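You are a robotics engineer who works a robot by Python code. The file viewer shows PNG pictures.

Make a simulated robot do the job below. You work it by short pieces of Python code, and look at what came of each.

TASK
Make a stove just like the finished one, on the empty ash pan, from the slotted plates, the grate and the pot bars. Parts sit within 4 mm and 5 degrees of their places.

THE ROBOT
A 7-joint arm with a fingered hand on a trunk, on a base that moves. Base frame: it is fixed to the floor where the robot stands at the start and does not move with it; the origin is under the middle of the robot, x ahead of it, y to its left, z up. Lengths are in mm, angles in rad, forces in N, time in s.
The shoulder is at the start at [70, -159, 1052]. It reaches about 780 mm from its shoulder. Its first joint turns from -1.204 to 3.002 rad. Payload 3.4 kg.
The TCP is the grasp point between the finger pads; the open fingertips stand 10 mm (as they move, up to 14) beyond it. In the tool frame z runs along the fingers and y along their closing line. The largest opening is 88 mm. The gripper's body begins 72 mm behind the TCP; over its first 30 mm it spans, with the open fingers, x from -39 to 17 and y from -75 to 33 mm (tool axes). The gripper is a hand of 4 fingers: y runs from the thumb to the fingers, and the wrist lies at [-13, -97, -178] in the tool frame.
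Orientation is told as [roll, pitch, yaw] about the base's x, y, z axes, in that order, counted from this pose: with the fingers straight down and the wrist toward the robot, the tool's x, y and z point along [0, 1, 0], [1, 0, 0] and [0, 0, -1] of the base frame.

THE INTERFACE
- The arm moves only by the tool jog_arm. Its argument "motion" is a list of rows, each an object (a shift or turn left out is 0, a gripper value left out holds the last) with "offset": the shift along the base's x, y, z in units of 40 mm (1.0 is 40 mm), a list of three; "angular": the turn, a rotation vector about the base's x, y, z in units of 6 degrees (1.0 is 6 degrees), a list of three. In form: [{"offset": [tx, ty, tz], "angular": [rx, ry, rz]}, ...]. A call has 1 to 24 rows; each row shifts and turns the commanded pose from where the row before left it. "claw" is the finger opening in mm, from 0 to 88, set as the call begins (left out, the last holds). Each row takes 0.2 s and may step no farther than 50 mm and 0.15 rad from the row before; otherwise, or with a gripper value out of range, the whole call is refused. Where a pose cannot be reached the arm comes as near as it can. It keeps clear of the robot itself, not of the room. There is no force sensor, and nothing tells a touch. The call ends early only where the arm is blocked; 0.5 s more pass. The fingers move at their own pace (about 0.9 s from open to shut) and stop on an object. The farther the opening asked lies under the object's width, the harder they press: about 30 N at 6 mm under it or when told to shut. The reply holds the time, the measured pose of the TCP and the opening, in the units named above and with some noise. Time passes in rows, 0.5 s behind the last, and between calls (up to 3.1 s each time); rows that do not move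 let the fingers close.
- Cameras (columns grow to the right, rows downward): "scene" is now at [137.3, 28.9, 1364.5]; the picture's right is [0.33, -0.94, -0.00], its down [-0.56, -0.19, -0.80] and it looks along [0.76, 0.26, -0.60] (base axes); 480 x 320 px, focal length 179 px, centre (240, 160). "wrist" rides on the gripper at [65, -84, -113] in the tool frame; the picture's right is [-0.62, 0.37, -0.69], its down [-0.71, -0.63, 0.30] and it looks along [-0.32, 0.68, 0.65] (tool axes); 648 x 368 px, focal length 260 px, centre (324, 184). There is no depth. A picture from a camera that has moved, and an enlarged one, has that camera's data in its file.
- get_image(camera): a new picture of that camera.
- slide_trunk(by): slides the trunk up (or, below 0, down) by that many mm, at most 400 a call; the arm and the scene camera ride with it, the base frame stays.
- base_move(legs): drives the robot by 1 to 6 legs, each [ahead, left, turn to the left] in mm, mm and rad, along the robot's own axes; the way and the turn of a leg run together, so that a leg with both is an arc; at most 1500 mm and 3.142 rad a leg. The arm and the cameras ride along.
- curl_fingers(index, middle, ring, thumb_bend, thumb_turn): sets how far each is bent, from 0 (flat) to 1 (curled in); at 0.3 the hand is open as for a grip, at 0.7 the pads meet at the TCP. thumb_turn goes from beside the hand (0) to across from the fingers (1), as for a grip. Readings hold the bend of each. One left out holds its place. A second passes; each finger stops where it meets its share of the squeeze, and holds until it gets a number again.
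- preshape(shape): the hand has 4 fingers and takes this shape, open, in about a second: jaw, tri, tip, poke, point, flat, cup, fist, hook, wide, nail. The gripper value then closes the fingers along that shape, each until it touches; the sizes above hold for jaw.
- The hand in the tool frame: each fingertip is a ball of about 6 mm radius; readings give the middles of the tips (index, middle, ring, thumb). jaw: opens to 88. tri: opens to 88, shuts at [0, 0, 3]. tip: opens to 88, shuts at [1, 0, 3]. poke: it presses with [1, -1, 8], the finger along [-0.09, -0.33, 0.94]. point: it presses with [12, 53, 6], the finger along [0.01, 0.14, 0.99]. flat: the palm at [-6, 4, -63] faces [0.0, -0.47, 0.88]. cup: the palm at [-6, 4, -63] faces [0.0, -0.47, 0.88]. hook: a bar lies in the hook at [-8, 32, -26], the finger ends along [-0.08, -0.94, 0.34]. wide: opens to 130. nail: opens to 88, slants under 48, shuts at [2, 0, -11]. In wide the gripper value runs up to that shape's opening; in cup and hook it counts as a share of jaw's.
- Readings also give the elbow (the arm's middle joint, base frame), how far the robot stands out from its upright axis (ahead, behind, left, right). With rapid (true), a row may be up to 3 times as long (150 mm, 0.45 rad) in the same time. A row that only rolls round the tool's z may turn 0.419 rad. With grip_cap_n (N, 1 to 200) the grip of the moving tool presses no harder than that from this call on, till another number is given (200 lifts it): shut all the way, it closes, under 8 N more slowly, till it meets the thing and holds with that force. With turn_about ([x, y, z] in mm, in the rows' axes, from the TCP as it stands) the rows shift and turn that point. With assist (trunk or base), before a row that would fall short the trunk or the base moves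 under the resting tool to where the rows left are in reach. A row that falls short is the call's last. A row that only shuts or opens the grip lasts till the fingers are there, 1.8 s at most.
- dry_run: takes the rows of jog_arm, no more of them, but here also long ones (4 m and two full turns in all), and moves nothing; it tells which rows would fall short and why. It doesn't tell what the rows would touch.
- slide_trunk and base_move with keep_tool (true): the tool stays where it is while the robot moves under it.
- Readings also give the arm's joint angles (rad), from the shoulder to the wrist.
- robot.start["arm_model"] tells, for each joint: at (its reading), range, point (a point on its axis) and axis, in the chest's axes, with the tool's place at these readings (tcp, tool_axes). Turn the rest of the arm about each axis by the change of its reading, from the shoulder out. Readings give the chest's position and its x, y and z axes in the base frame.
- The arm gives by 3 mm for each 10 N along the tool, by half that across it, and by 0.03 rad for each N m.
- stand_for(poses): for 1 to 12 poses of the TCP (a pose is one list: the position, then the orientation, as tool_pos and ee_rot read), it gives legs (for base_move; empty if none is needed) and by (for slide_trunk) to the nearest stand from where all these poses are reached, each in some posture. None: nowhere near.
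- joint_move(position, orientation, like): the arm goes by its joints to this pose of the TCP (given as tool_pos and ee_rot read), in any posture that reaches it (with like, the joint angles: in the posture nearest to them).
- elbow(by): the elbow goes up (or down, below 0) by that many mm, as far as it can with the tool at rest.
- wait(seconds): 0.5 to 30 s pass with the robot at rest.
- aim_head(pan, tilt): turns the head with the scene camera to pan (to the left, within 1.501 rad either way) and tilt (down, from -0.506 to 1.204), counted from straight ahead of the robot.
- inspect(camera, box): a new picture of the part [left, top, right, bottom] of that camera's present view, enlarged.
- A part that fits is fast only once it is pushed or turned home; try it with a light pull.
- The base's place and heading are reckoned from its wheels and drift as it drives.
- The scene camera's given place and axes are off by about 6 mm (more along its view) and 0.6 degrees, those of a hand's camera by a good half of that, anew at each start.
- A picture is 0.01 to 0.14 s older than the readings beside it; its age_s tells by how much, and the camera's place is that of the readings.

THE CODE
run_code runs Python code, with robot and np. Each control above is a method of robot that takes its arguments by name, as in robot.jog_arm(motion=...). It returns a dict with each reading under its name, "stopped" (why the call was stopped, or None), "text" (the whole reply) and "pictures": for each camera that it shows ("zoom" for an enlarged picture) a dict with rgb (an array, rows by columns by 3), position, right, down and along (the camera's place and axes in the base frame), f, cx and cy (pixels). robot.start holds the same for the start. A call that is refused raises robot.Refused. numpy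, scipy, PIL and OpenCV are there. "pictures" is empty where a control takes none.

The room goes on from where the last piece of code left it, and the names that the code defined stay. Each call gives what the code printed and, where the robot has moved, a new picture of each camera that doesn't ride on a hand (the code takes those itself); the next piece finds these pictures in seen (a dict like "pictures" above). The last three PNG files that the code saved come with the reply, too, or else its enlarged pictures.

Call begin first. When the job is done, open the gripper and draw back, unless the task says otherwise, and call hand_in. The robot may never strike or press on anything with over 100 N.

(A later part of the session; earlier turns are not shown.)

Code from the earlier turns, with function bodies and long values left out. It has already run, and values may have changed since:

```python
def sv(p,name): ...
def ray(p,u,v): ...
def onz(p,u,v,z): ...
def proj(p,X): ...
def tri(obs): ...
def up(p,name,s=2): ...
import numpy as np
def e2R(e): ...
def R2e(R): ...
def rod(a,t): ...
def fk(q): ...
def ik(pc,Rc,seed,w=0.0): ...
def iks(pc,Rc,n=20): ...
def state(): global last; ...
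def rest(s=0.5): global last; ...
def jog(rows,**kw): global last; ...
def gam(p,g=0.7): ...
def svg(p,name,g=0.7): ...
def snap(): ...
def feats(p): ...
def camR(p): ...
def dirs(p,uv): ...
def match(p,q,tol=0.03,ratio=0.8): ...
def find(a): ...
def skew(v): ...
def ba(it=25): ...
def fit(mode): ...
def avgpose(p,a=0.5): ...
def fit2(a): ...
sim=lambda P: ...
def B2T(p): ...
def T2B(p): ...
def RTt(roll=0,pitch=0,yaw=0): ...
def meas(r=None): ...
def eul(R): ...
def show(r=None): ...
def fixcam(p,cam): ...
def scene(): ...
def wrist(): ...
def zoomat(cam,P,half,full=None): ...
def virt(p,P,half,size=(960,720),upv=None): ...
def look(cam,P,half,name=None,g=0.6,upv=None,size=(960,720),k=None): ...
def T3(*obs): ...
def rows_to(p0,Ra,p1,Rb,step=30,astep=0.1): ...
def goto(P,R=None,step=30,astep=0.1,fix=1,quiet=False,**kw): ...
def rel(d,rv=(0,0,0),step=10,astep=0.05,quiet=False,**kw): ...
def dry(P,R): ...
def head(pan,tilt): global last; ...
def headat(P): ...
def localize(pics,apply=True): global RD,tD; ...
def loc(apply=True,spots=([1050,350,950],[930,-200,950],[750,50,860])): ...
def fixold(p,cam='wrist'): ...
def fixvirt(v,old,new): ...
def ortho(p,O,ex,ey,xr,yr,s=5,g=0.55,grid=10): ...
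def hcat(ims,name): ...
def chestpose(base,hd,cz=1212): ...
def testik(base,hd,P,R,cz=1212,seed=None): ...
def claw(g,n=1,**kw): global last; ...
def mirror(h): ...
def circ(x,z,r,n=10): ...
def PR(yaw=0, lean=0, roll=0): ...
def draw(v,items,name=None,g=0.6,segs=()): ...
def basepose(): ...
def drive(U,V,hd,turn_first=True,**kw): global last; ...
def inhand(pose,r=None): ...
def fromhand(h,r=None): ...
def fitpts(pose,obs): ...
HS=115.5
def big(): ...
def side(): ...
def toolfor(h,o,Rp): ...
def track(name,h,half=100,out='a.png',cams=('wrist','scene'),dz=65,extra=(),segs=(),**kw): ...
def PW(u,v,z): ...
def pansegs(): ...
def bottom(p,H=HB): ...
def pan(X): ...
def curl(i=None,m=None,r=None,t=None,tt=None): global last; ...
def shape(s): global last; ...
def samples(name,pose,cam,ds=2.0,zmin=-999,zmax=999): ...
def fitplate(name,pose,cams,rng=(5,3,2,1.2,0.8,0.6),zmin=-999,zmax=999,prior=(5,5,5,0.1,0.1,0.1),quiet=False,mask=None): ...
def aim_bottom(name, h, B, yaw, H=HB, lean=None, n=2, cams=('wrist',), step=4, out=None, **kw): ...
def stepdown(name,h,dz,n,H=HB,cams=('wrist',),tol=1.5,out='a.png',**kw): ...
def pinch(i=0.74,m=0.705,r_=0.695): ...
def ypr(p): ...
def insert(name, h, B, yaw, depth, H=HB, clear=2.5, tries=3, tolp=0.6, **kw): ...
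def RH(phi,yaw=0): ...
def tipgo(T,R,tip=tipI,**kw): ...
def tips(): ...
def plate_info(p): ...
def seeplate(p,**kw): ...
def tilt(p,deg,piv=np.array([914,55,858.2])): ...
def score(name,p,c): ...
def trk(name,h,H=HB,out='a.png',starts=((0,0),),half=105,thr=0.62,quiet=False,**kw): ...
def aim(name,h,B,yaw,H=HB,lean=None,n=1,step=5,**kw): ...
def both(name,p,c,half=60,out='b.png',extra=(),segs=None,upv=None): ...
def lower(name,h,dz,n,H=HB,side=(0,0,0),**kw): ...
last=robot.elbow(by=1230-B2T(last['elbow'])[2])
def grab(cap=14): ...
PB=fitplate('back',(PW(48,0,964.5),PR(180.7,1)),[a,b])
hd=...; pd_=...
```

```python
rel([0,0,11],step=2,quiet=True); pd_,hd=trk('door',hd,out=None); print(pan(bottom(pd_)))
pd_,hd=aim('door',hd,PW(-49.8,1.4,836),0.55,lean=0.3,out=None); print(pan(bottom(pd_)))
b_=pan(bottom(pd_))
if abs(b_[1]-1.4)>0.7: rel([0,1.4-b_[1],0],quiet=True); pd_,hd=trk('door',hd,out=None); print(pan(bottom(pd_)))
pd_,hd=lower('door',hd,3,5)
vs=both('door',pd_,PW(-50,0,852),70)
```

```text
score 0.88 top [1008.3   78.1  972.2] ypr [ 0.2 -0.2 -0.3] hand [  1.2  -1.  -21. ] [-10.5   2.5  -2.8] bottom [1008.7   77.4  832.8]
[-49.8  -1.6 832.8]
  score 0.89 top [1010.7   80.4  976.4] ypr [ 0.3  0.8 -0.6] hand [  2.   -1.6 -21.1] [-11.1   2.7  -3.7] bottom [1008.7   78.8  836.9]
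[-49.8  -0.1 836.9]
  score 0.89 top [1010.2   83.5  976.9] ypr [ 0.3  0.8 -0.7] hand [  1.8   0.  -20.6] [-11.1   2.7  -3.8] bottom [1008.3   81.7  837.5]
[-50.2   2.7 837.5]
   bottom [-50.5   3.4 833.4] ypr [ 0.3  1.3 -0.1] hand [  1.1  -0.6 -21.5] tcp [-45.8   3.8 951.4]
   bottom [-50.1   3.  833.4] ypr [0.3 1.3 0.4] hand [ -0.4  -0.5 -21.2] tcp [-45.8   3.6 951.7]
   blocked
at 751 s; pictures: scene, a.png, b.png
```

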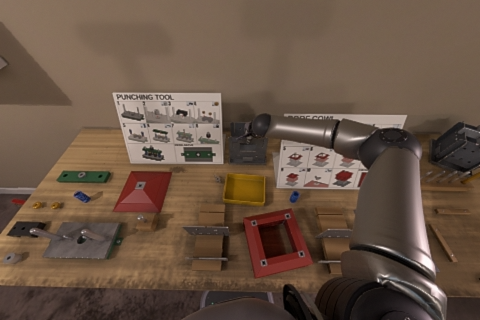

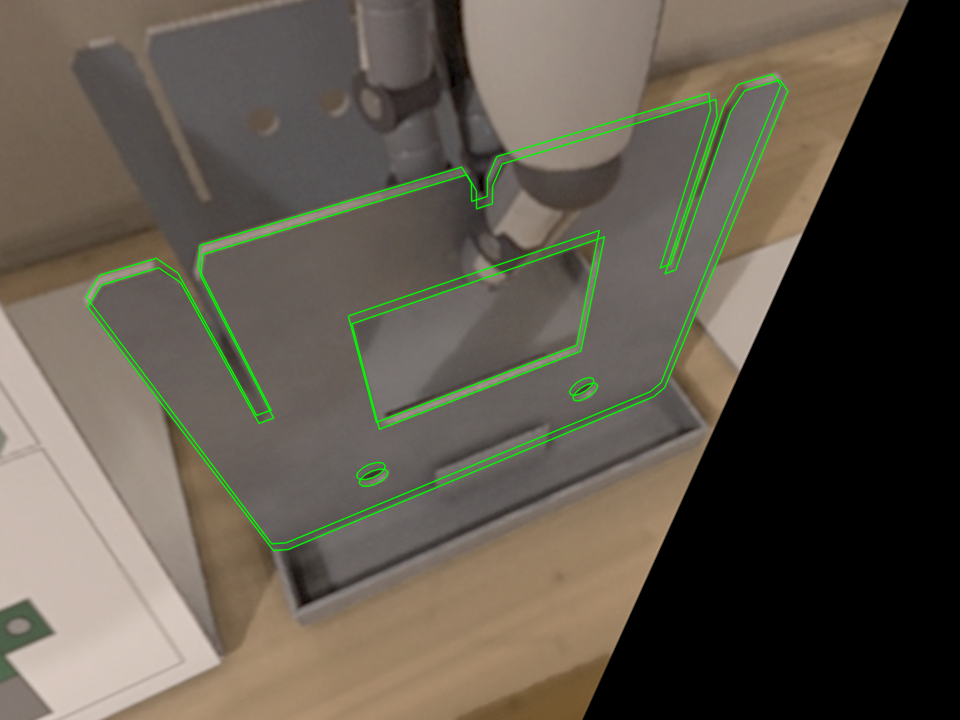

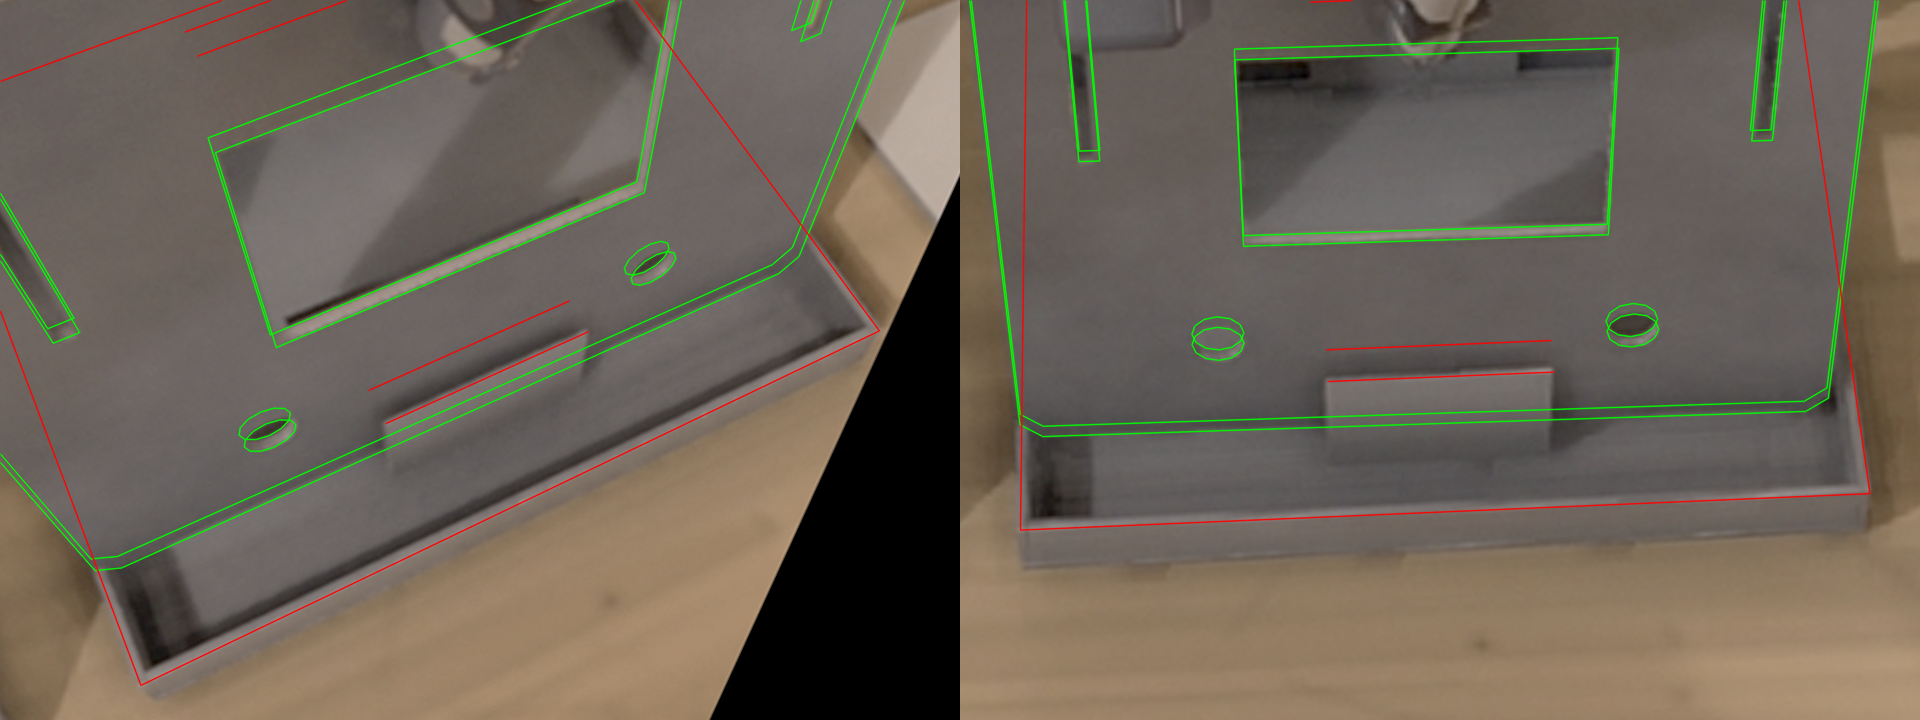

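```python
rel([-1,-2.3,3],quiet=True); pd_,hd=trk('door',hd,out=None); print(pan(bottom(pd_)))
pd_,hd=lower('door',hd,3.5,4)
vs=both('door',pd_,PW(-50,0,852),70)
```

```text
score 0.90 top [1009.4   80.1  973.2] ypr [ 0.1  0.3 -0.2] hand [  1.1  -1.2 -20.7] [-11.2   2.2  -3.2] bottom [1008.7   79.7  833.7]
[-49.8   0.7 833.7]
   bottom [-50.4   0.  832. ] ypr [ 0.3  0.7 -0.3] hand [  0.4  -1.  -21.7] tcp [-46.9   1.7 949.9]
   bottom [-49.3   0.8 828.8] ypr [ 0.3  0.5 -0.4] hand [  1.4  -0.7 -21.4] tcp [-46.4   1.7 946.9]
   bottom [-49.7   0.9 825.2] ypr [ 0.5  0.7 -0.4] hand [  1.7  -1.2 -21. ] tcp [-45.9   1.6 943.7]
   bottom [-49.7   2.5 823.8] ypr [0.6 0.3 0. ] hand [  1.4  -1.5 -21.7] tcp [-46.5   2.4 941.6]
   blocked
at 755 s; pictures: scene, a.png, b.png
```

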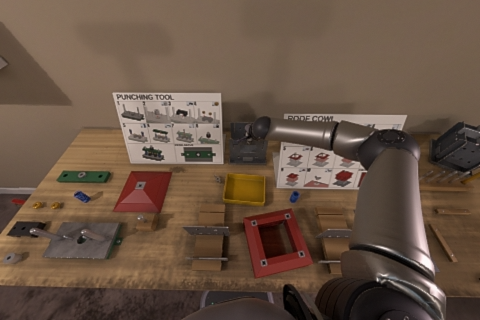

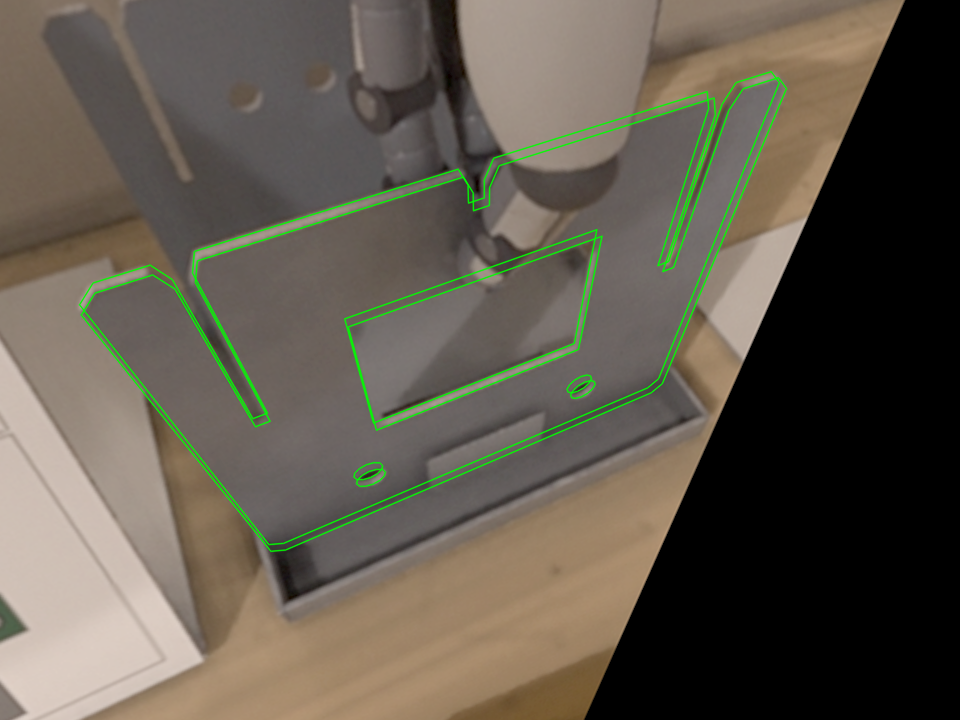

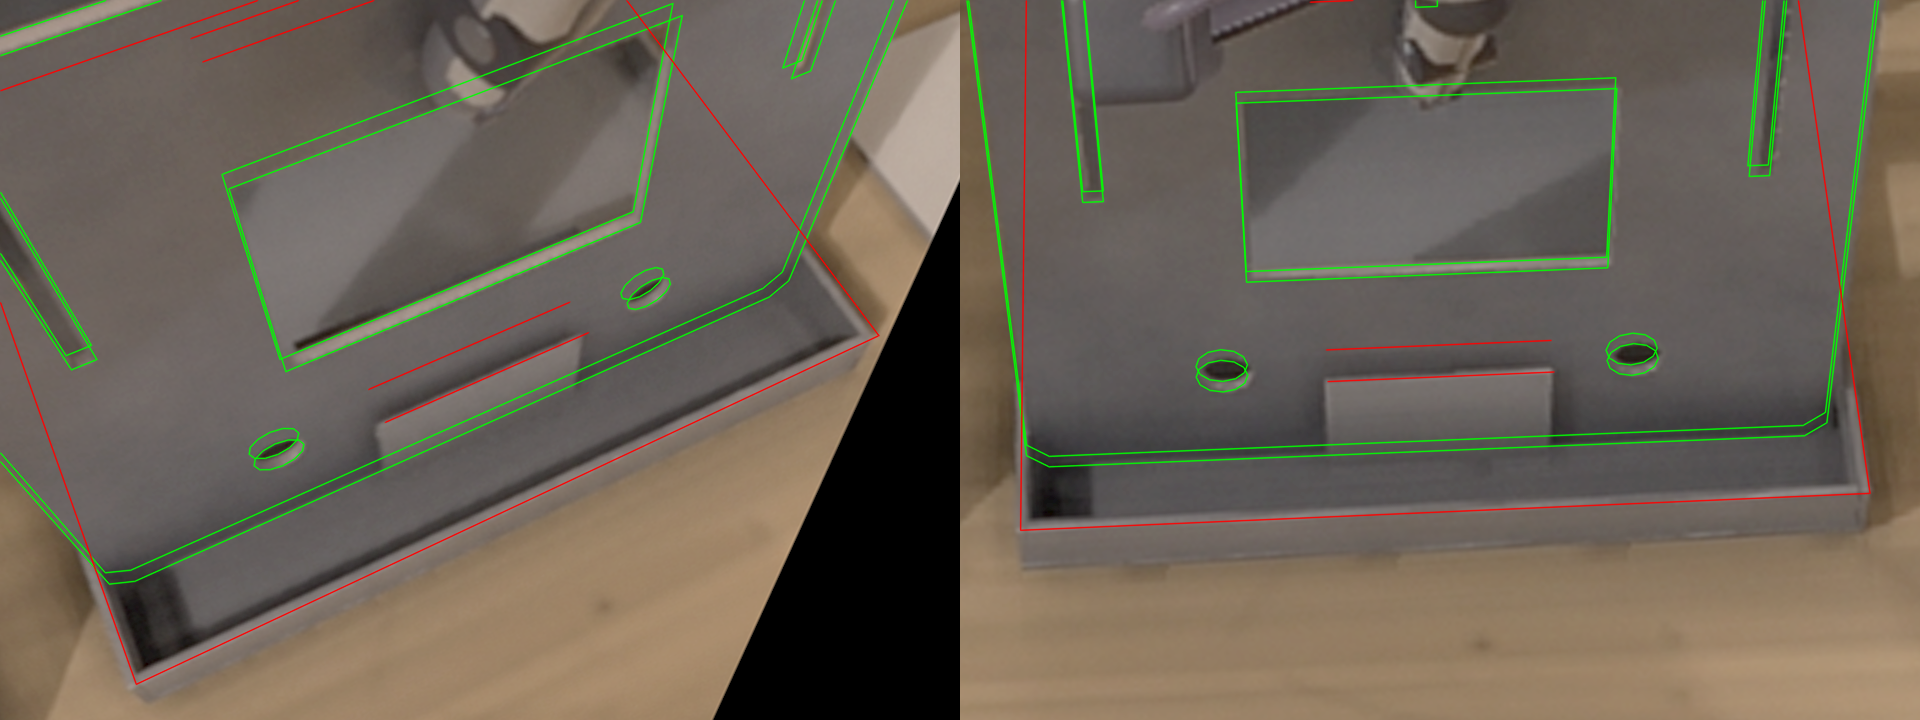

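```python
rel([-1.5,-0.5,2],quiet=True); claw(30,2); rel([0,0,55],step=10,quiet=True)
goto([1000,60,1060],RTt(0,5,0),fix=0,quiet=True)
def meas2(PD,PB,out='a.png',half=115):
    a=look('wrist',PW(0,0,900),half); b=look('scene',PW(0,0,900),half)
    PD=fitplate('door',PD,[a,b]); PB=fitplate('back',PB,[a,b],zmin=-62,prior=(3,3,1,0.01,0.02,0.01))
    print('door',pan(PD[0]),pan(bottom(PD)),'back',pan(PB[0]),pan(bottom(PB)))
    hcat([draw(v,[('door',PD,(0,255,0)),('back',PB,(255,255,0))]) for v in (a,b)],out); return PD,PB
PD,PB=meas2((PW(-49.5,1,964.5),PR(0.7,0.3)),PB)
```

```text
door top [1008.9   80.4  964.2] yaw,lean,roll [0.76 0.15 0.11] n [441, 437] med 0.18
back top [1107.1   80.   965.3] yaw,lean,roll [-179.47    1.18    0.16] n [269, 270] med 0.19
door [-49.6   1.4 964.2] [-49.9   1.7 824.7] back [ 48.6  -0.2 965.3] [ 51.5  -0.6 825.8]
at 760 s; pictures: scene, a.png
```

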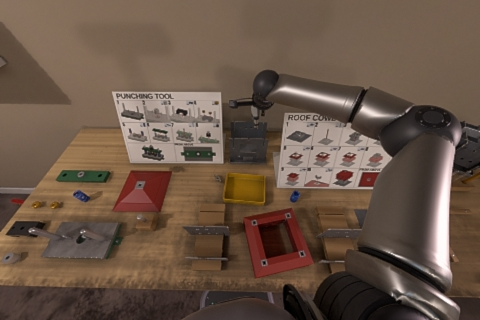

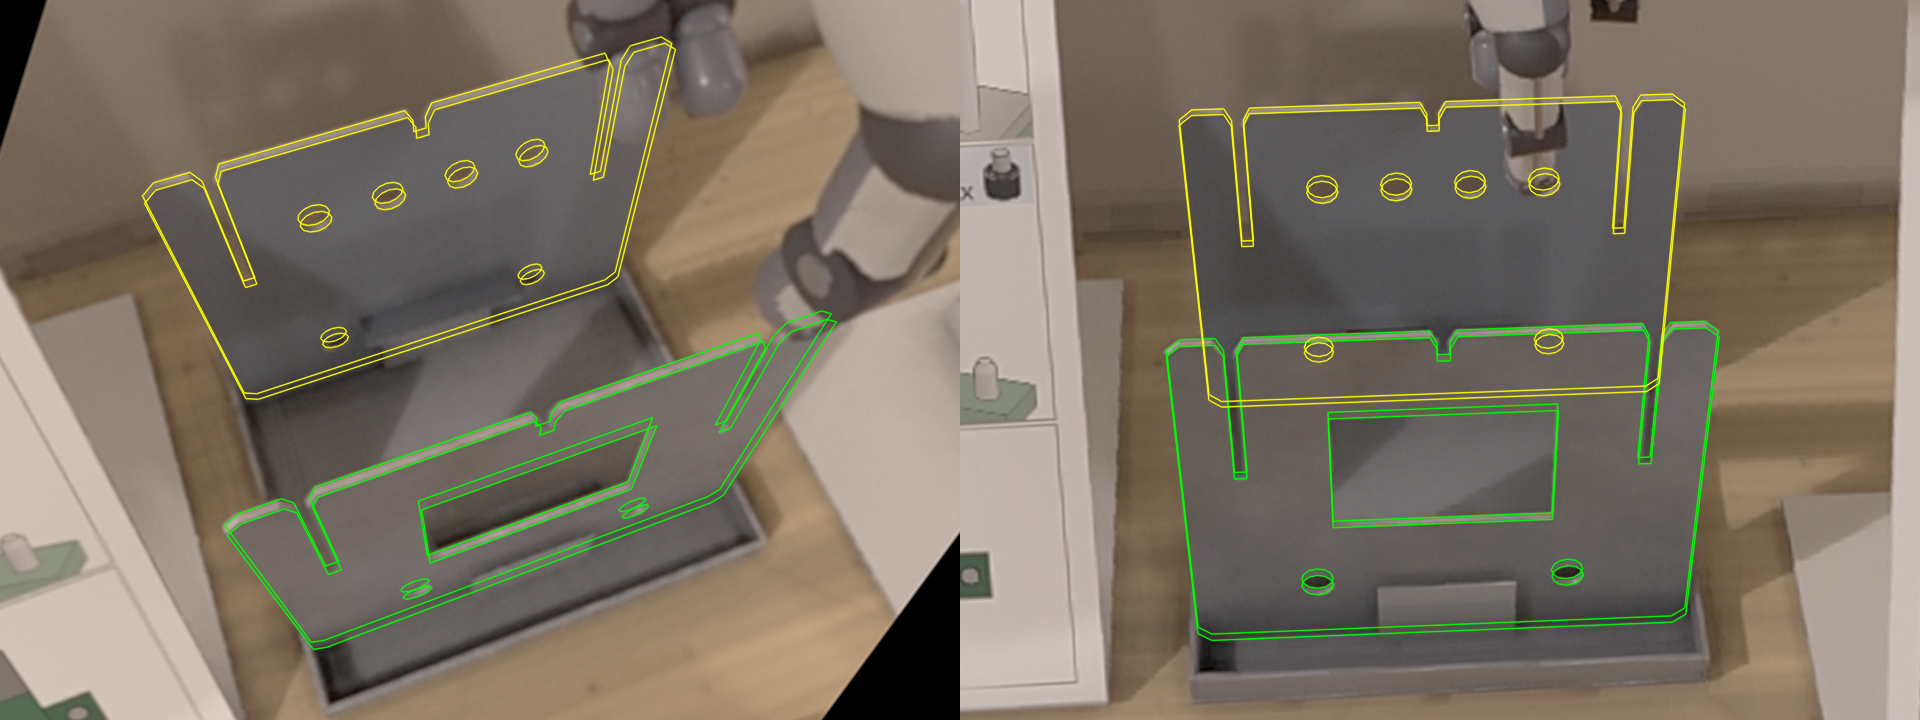

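```python
goto([900,130,1080],RTt(0,0,5),fix=0,quiet=True)
drive(250,170,5,turn_first=False); headat([800,150,900]); loc()
goto([669,207,1040],RTt(0,0,0.6),fix=0,quiet=True)
last=robot.elbow(by=1220-B2T(last['elbow'])[2])
goto([669,207,985],RTt(0,0,0.6))
a=look('wrist',[669,207,890],90); b=look('scene',[669,207,890],100)
ps=fitplate('side',(np.array([668,207,944.]),PR(0.6,-2)),[a,b],zmin=-92)
hcat([draw(v,[('side',ps,(0,255,0))]) for v in (a,b)],'a.png')
```

```text
stop: None T [ 769.1  141.6 1081.1] rpy [-0.17 -0.06 -2.44] gap 29.9 q [ 2.09  0.72  1.15  1.99 -1.9  -1.24  1.46] elb [ 550. -130. 1307.] base [251. 169.] 5.4 cz 1204.8
localize: dyaw -0.24 deg, d -1.2 -1.7; inliers 358 of 633, med 0.38
stop: None T [671.4 207.5 984. ] rpy [-0.29 -0.06  0.65] gap 29.9 q [ 1.57  0.6   1.42  2.24 -2.3  -1.57  1.76] elb [ 592.  -96. 1203.] base [251. 170.] 5.2 cz 1205.5
side top [669.3 207.  945.3] yaw,lean,roll [ 0.58 -2.83  0.09] n [244, 191] med 0.17
at 769 s; pictures: scene, a.png
```

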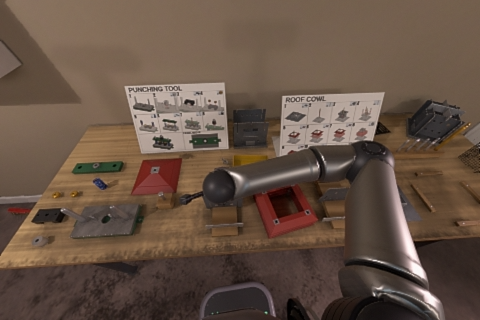

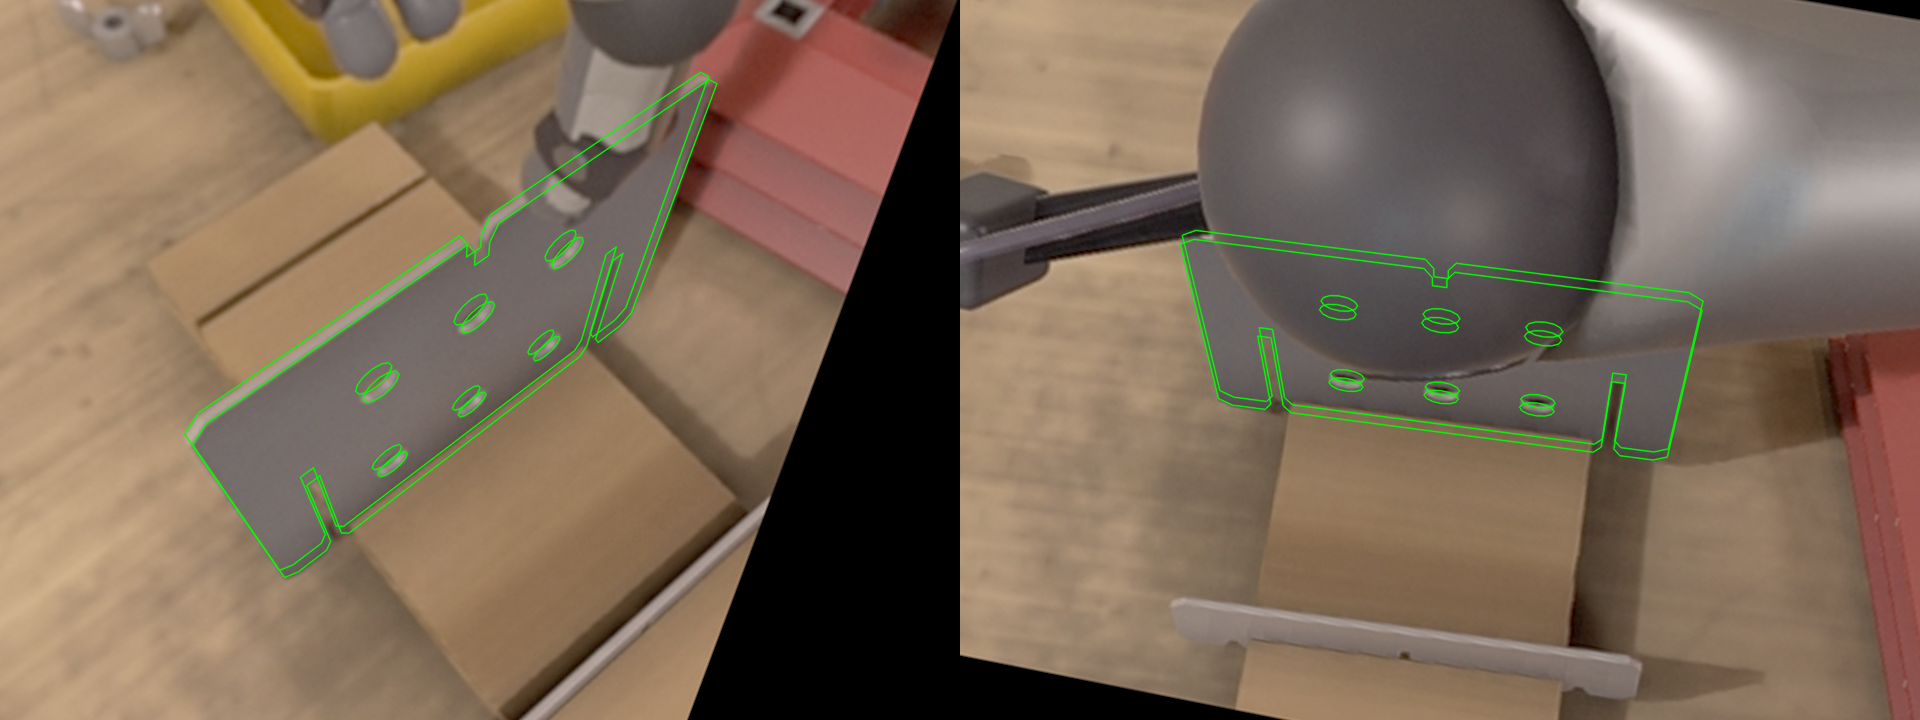

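```python
import inspect as _i
p,R=meas(); print(p,eul(R)); print(ps[0], ypr(ps))
```

```text
[671.418 207.493 984.   ] [-0.286 -0.057  0.647]
[669.257 206.995 945.32 ] [ 0.585 -2.83   0.088]
at 769 s; pictures: none, as the robot has not moved
```

```python
goto([669.8,207,927.5],RTt(0,0,0.6),step=12)
a=look('wrist',[669.5,207,900],95)
ps=fitplate('side',ps,[a],zmin=-90)
draw(a,[('side',ps,(0,255,0))],'a.png')
print(tips())
```

```text
stop: None T [672.2 208.2 929.5] rpy [-0.29  0.06  0.59] gap 29.9 q [ 1.48  0.57  1.3   2.18 -2.45 -1.49  1.82] elb [ 590.  -87. 1176.] base [251. 170.] 5.2 cz 1205.5
side top [669.7 207.2 946.1] yaw,lean,roll [ 0.57 -2.44 -0.06] n [232] med 0.12
[[693.57  215.591 926.443]
 [693.611 201.892 926.811]
 [666.911 187.167 976.911]
 [649.843 208.24  926.321]]
at 771 s; pictures: scene, a.png
```

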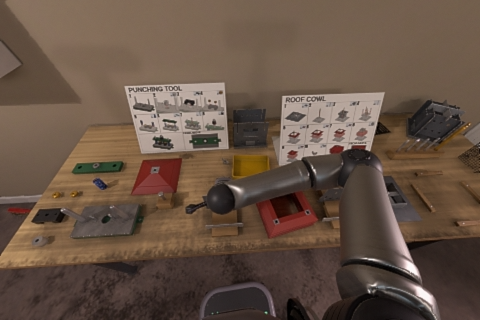

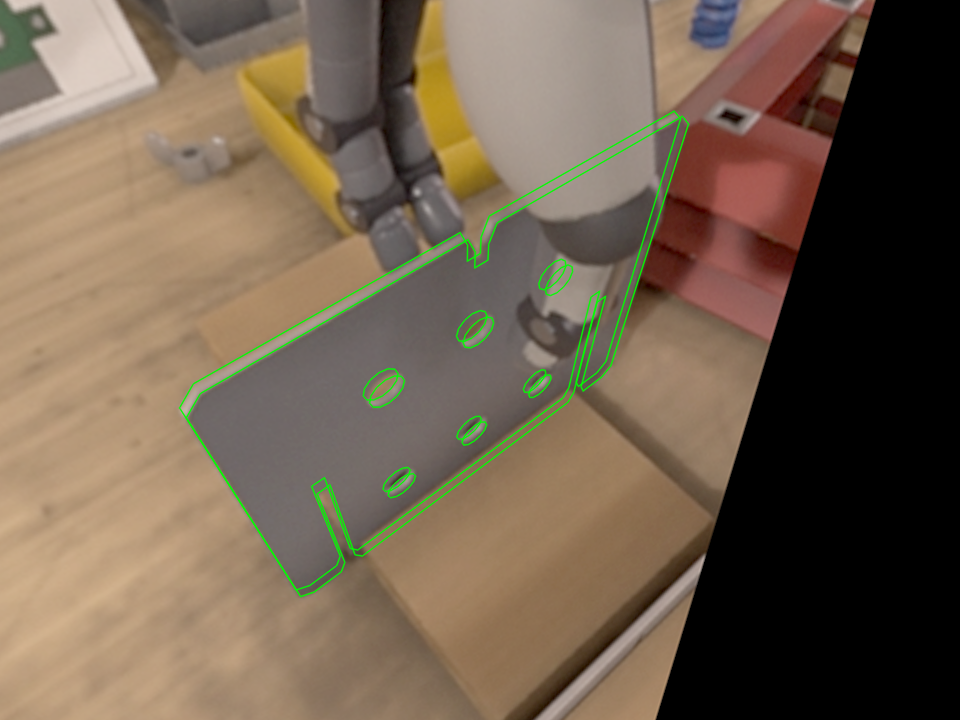

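```python
rel([-1,-1,-1.5])
grab()
p,R=meas()
a=look('wrist',[669.5,207,900],95)
ps=fitplate('side',ps,[a],zmin=-90); h=inhand(ps)
rel([0,0,8],step=4)
ps,h=trk('side',h,H=HS,half=90,zmin=-90)
rel([0,0,30],step=5)
ps,h=trk('side',h,H=HS,half=90)
```

```text
stop: None T [670.2 206.2 927.9] rpy [-0.17  0.06  0.59] gap 29.9 q [ 1.48  0.58  1.3   2.19 -2.46 -1.5   1.82] elb [ 589.  -91. 1175.] base [251. 170.] 5.2 cz 1205.5
grip [[8.0, 2.4, 4.3], [-8.2, 2.5, 3.0], [-21.0, -8.9, -51.5], [-0.3, -7.0, 2.0]] [0.7, 0.71, 0.99, 0.69, 1.0]
side top [666.5 206.6 945.2] yaw,lean,roll [ 0.47 -4.02 -0.21] n [231] med 0.13
stop: None T [670.6 205.9 935.5] rpy [-0.29  0.06  0.59] gap 0.0 q [ 1.5   0.58  1.31  2.2  -2.44 -1.5   1.81] elb [ 592.  -89. 1180.] base [251. 170.] 5.2 cz 1205.5
  score 0.92 top [667.1 206.6 951.7] ypr [ 0.4 -3.3 -1.4] hand [  0.7  -3.5 -16.2] [-0.2 -3.3 -1.1] bottom [673.7 203.8 836.4]
stop: None T [669.2 207.4 964.9] rpy [-0.29  0.06  0.59] gap 0.0 q [ 1.56  0.59  1.36  2.23 -2.35 -1.53  1.79] elb [ 592.  -94. 1198.] base [251. 170.] 5.2 cz 1205.5
  score 0.88 top [669.9 207.  982.3] ypr [ 1.7  5.8 -0.3] hand [ -0.5   0.6 -17.4] [ 1.1  5.7 -0.1] bottom [658.3 206.  867.4]
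at 779 s; pictures: scene, a.png
```

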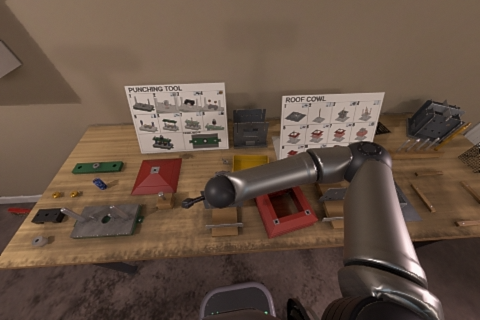

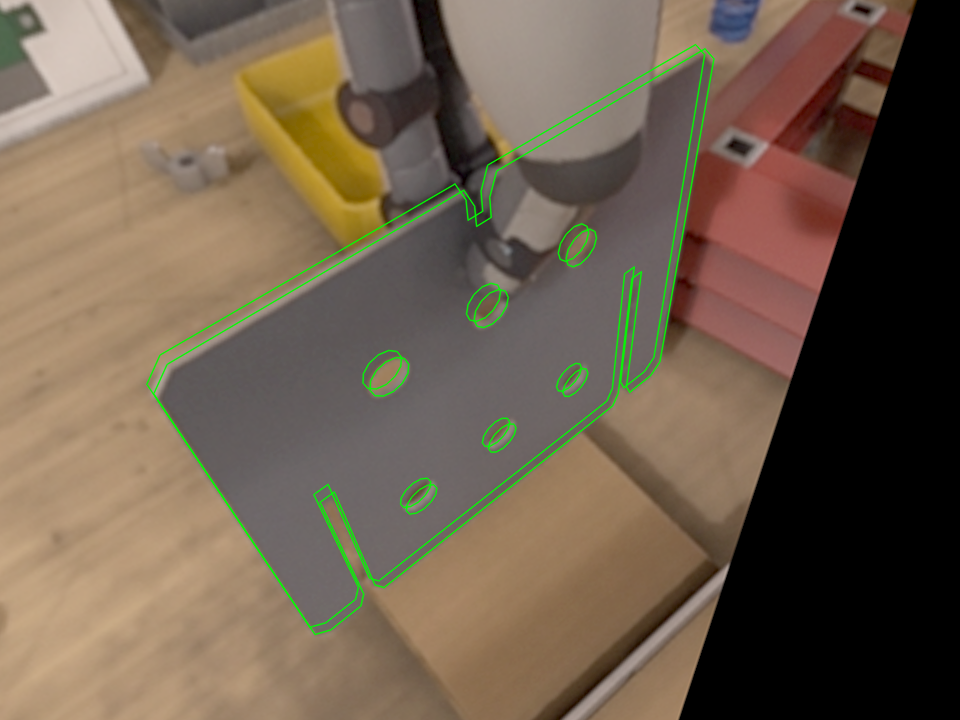

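```python
rel([0,0,60],step=10)
ps,h=trk('side',h,H=HS,half=90,out=None)
drive(465,92,22)
ps,h=trk('side',h,H=HS,half=90)
headat(PW(0,0,900))
loc()
show()
```

```text
stop: None T [ 670.4  206.3 1026.1] rpy [-0.29  0.06  0.59] gap 0.0 q [ 1.69  0.61  1.46  2.25 -2.16 -1.58  1.74] elb [ 590.  -99. 1232.] base [251. 170.] 5.2 cz 1205.5
  score 0.91 top [ 670.2  205.8 1043. ] ypr [ 1.7  5.6 -0.2] hand [ -0.6  -0.2 -16.9] [1.2 5.5 0.1] bottom [659.  205.1 928.1]
stop: None T [ 849.5  244.7 1024.8] rpy [-0.29  0.23 16.98] gap 0.0 q [ 1.69  0.61  1.46  2.25 -2.16 -1.58  1.74] elb [ 856.  -70. 1229.] base [455.  93.] 21.2 cz 1205.0
  score 0.83 top [ 849.6  244.  1039.7] ypr [17.9  5.6 -0.2] hand [ -0.8  -0.1 -14.9] [0.9 5.4 0.1] bottom [838.9 240.2 924.7]
localize: dyaw 0.33 deg, d 5.3 1.6; inliers 331 of 613, med 0.56
stop: None T [ 852.4  247.4 1025.6] rpy [-0.4   0.17 17.31] gap 0.0 q [ 1.69  0.61  1.46  2.25 -2.16 -1.58  1.74] elb [ 862.  -69. 1229.] base [460.  92.] 21.5 cz 1204.7
at 785 s; pictures: scene, a.png
```

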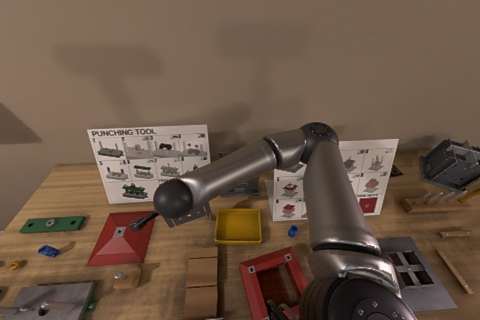

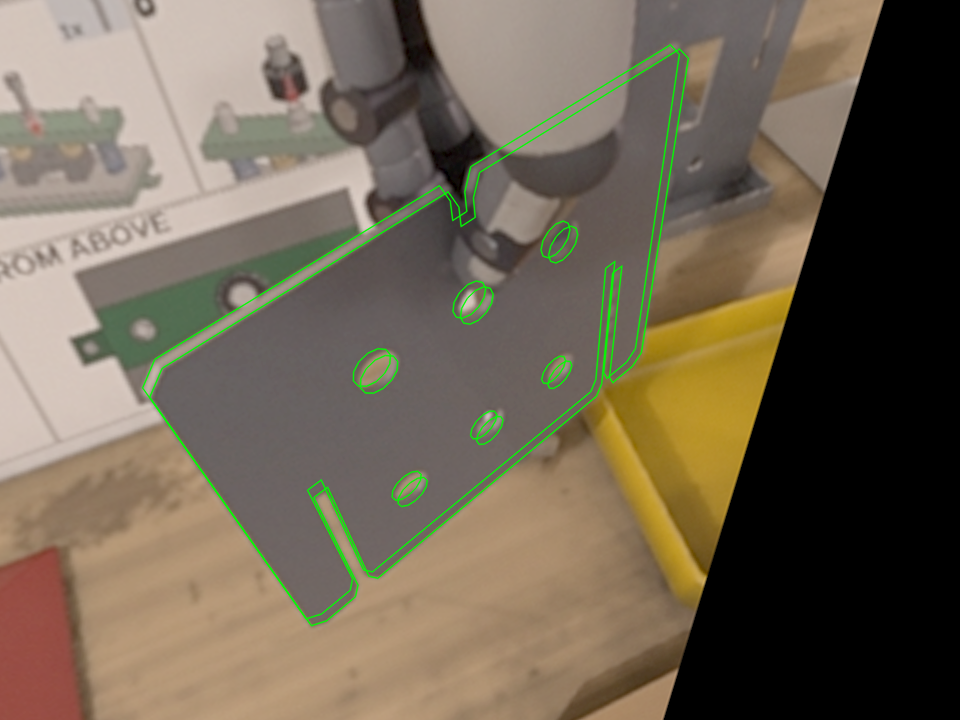

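```python
for i in range(2): ps,h=trk('side',h,H=HS,half=90)
print(dry([880,150,1090],RTt(0,0,90)))
print(testik(basepose()[0],np.degrees(basepose()[1]),PW(0,61.5,1075),RTt(0,0,90.7)))
print(testik(basepose()[0],np.degrees(basepose()[1]),PW(0,61.5,947),RTt(0,0,90.7)))
```

```text
score 0.85 top [ 852.7  246.5 1041.2] ypr [18.2  5.7 -0.3] hand [ -1.   -0.  -15.6] [0.9 5.5 0.1] bottom [842.  242.3 926.3]
  score 0.86 top [ 852.7  246.5 1041.2] ypr [18.2  5.7 -0.3] hand [ -1.1  -0.  -15.6] [1.  5.5 0.1] bottom [842.  242.3 926.3]
every row is in reach
[459.741  92.154] 21.545648668936913 [1057.749  141.095 1075.   ] err 0.0 [ 1.57  0.87  1.71  1.26 -1.13 -1.26 -0.86] elb [ 842. -136. 1216.] wr [1071.   44. 1253.]
None
[459.741  92.154] 21.545648668936913 [1057.749  141.095  947.   ] err 0.0 [ 1.32  0.84  1.68  1.22 -1.16 -1.05 -1.02] elb [ 840. -132. 1165.] wr [1071.   44. 1125.]
None
at 785 s; pictures: scene, a.png
```

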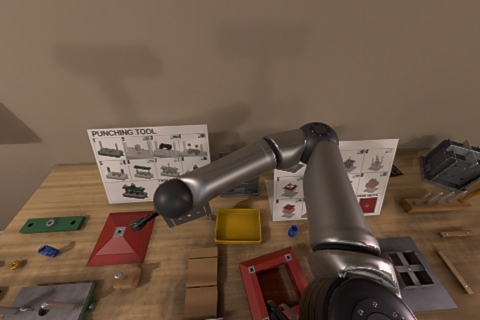

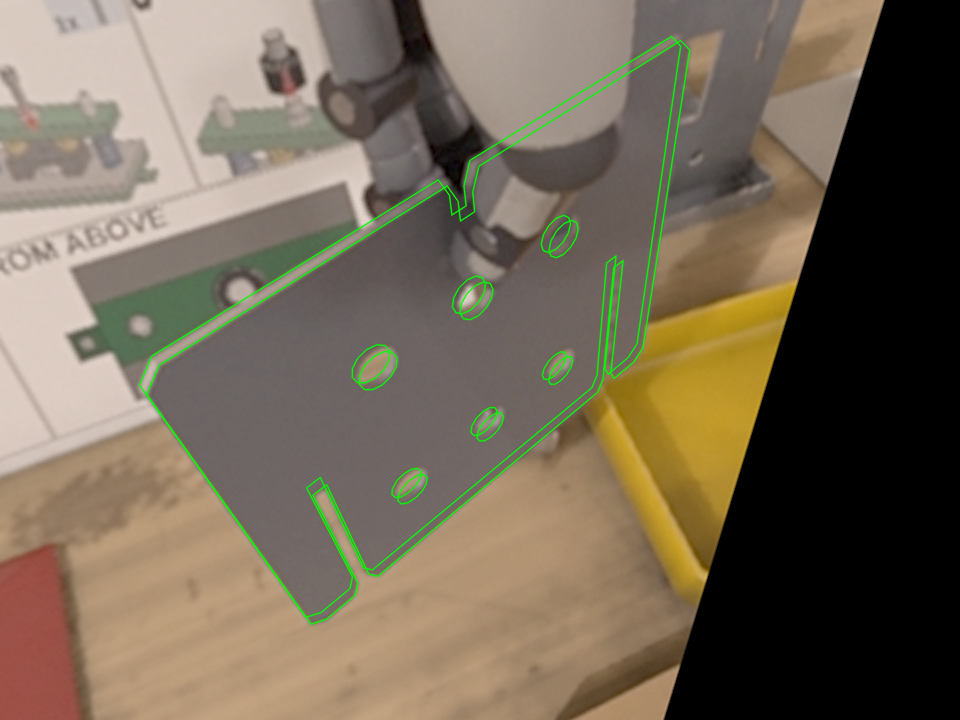

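```python
def segd(A,B,C,D):
    t=np.linspace(0,1,120)[:,None]; X=np.array(A)*(1-t)+np.array(B)*t; Y=np.array(C)*(1-t)+np.array(D)*t
    return np.linalg.norm(X[:,None]-Y[None],axis=2).min()
BOARDE=[((1018,-34,1086),(1018,-446,1086)),((1018,-34,1086),(869,-34,828)),((1134,192,1085),(1134,600,1085)),((1134,192,1085),(987,192,820))]
def clear(P=None,R=None,e=None):
    p,Rm=meas(); P=p if P is None else np.array(P,float); R=Rm if R is None else R
    e=B2T(last['elbow']) if e is None else np.array(e,float)
    w=P+R@np.array([-13,-97,-178.]); cam=P+R@np.array([65,-112,-127.]); cam0=P+R@np.array([65,-84,-113.])
    print('  wrist',w.round(0),'elb',e.round(0),'forearm-board',[round(segd(e,w,*b)) for b in BOARDE],'cam-board',[round(segd(cam0,cam,*b)) for b in BOARDE],'cam',cam.round(0))
goto([880,150,1045],RTt(0,0,90),step=12,astep=0.06,fix=0)
ps,h=trk('side',h,H=HS,half=90)
clear()
```

```text
stop: None T [ 881.1  149.2 1045.6] rpy [ 0.34 -0.46 89.96] gap 0.0 q [ 1.74  1.22  1.46  2.15 -1.3  -0.96 -0.32] elb [ 787. -222. 1219.] base [460.  92.] 21.5 cz 1202.9
  score 0.92 top [ 881.3  150.7 1061.4] ypr [91.1  5.4  0. ] hand [ -0.1   1.7 -15.8] [ 1.1  5.9 -0.3] bottom [881.4 139.8 946.5]
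  wrist [ 895.   51. 1223.] elb [ 787. -222. 1219.] forearm-board [199, 199, 310, 310] cam-board [230, 228, 350, 338] cam [ 817.   36. 1172.]
at 790 s; pictures: scene, a.png
```

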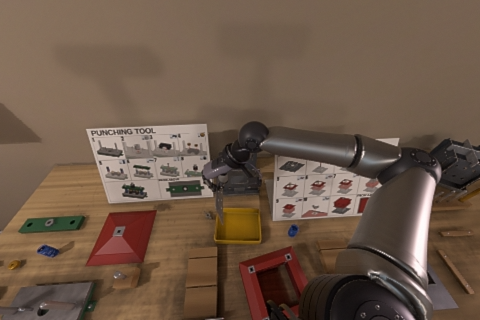

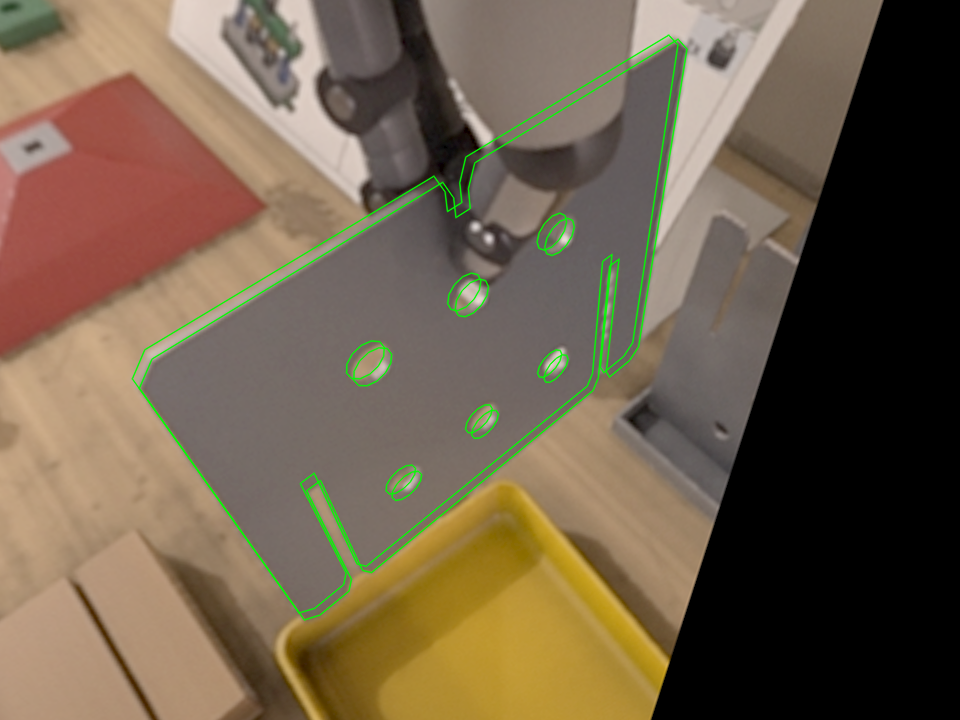

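```python
rel([0,0,38],step=10)
ps,h=trk('side',h,H=HS,half=90,out=None)
ps,h=aim('side',h,PW(0,62,982),90.7,H=HS,lean=3,step=12,half=90,out=None)
clear()
last=robot.elbow(by=1310-B2T(last['elbow'])[2]); show(); clear()
ps,h=trk('side',h,H=HS,half=90,out=None)
headat(PW(0,30,950))
vs=both('side',ps,PW(0,50,975),half=110,out='b.png',extra=[('door',PD,(255,255,0)),('back',PB,(255,255,0))],segs=[])
```

```text
stop: None T [ 880.5  148.5 1085.3] rpy [ 0.4   0.11 89.96] gap 0.0 q [ 1.78  1.21  1.51  2.14 -1.24 -1.03 -0.3 ] elb [ 792. -222. 1236.] base [460.  92.] 21.5 cz 1211.9
  score 0.93 top [ 880.7  149.8 1100.5] ypr [91.2  5.8  0.2] hand [ -0.1   1.3 -15.2] [ 1.2  5.7 -0.2] bottom [880.6 138.2 985.6]
  score 0.94 top [1056.7  145.7 1093.7] ypr [90.7  3.3 -0.2] hand [ -0.    0.6 -15.4] [ 1.   6.1 -0.3] bottom [1057.1  139.1  978.4]
  wrist [1069.   40. 1251.] elb [ 842. -143. 1232.] forearm-board [161, 161, 234, 234] cam-board [133, 133, 221, 221] cam [ 991.   28. 1200.]
stop: None T [1058.1  145.8 1079.3] rpy [ 0.06 -2.75 89.67] gap 0.0 q [ 2.08  0.78  0.85  1.29 -0.5  -0.95 -1.12] elb [ 834. -128. 1306.] base [460.  92.] 21.5 cz 1216.5
  wrist [1071.   40. 1252.] elb [ 834. -128. 1306.] forearm-board [182, 182, 235, 235] cam-board [133, 133, 221, 221] cam [ 993.   28. 1201.]
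  score 0.94 top [1058.4  146.7 1094.1] ypr [90.7  4.3 -0.2] hand [ -0.3   1.6 -14.7] [ 1.1  7.1 -0.2] bottom [1059.   138.   978.9]
at 798 s; pictures: scene, b.png
```

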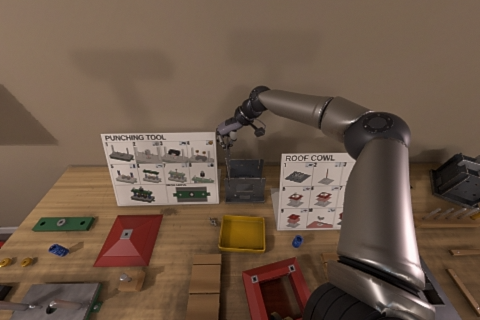

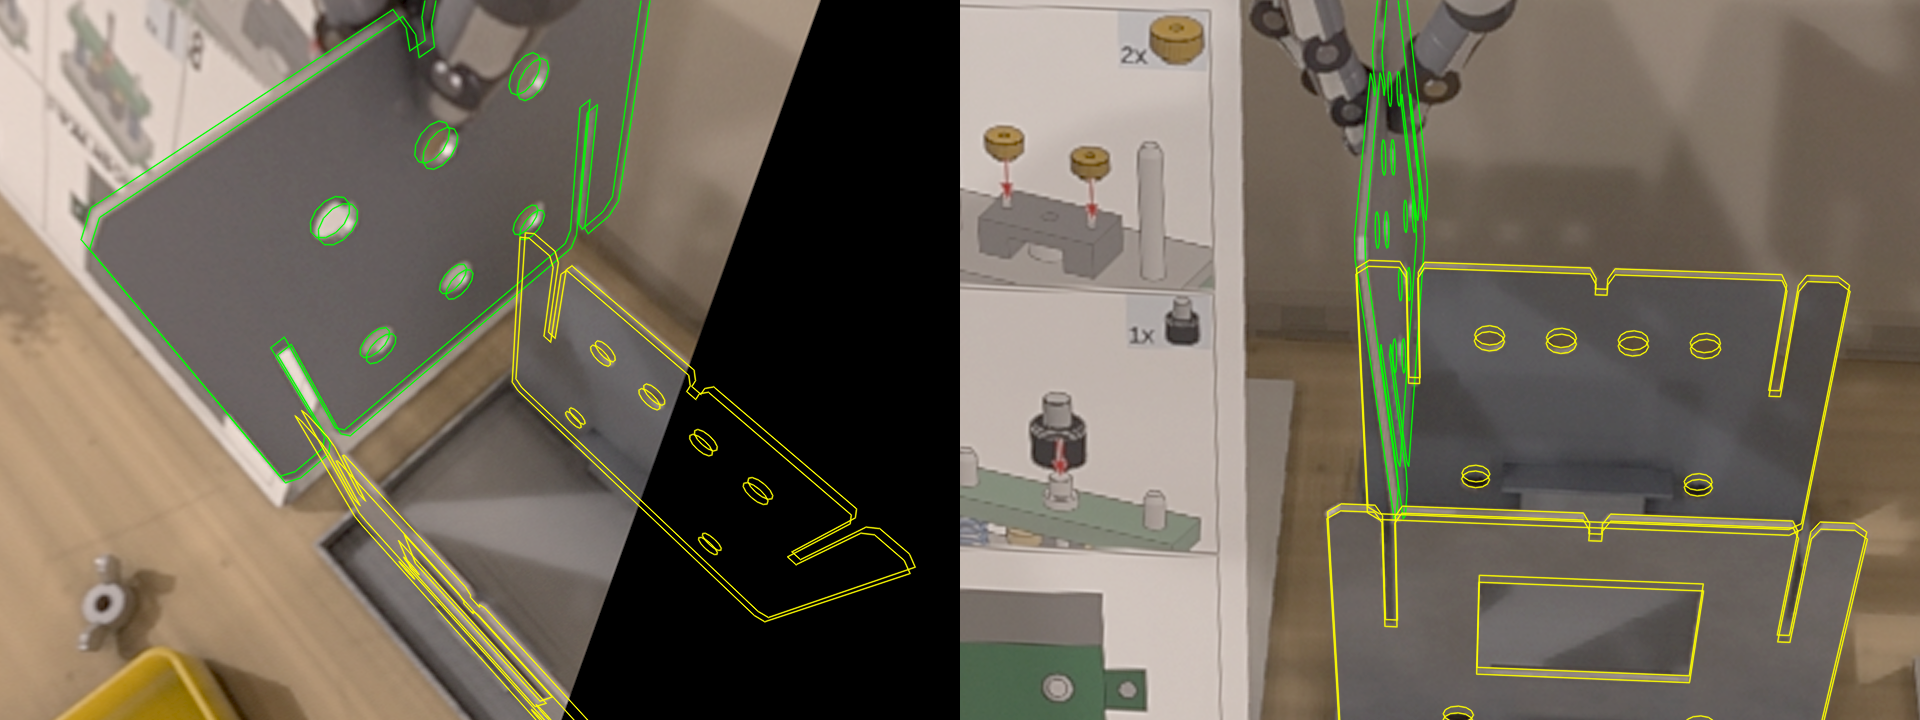

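```python
def slotpts(PD,PB,s):
    a=PD[0]+PD[1][:,1]*61.5*s; b=PB[0]-PB[1][:,1]*61.5*s
    return a,b
PD2=fitplate('door',PD,[vs[1]],prior=(2,3,1,0.01,0.02,0.02)); PB2=fitplate('back',PB,[vs[1]],zmin=-70,prior=(2,3,1,0.01,0.02,0.02))
ps2=fitplate('side',ps,vs)
print('door',pan(PD2[0]),'back',pan(PB2[0]),'side bottom',pan(bottom(ps2,HS)))
print([pan(x) for x in slotpts(PD2,PB2,1)])
b=look('scene',PW(0,62,975),50); a=look('wrist',PW(0,62,965),75)
hcat([draw(a,[]),draw(b,[])],'b.png')
```

```text
door top [1007.9   80.7  965.5] yaw,lean,roll [0.68 0.09 0.  ] n [417] med 0.18
back top [1105.3   80.   967.3] yaw,lean,roll [-179.34    1.33    0.14] n [273] med 0.19
side top [1058.4  146.7 1093.6] yaw,lean,roll [90.63  3.8  -0.26] n [354, 308] med 0.14
door [-50.6   1.7 965.5] back [ 46.8  -0.1 967.3] side bottom [  1.3  59.4 978.3]
[array([-50.5,  63.2, 965.5]), array([ 46.8,  61.4, 967.2])]
at 798 s; pictures: b.png
```

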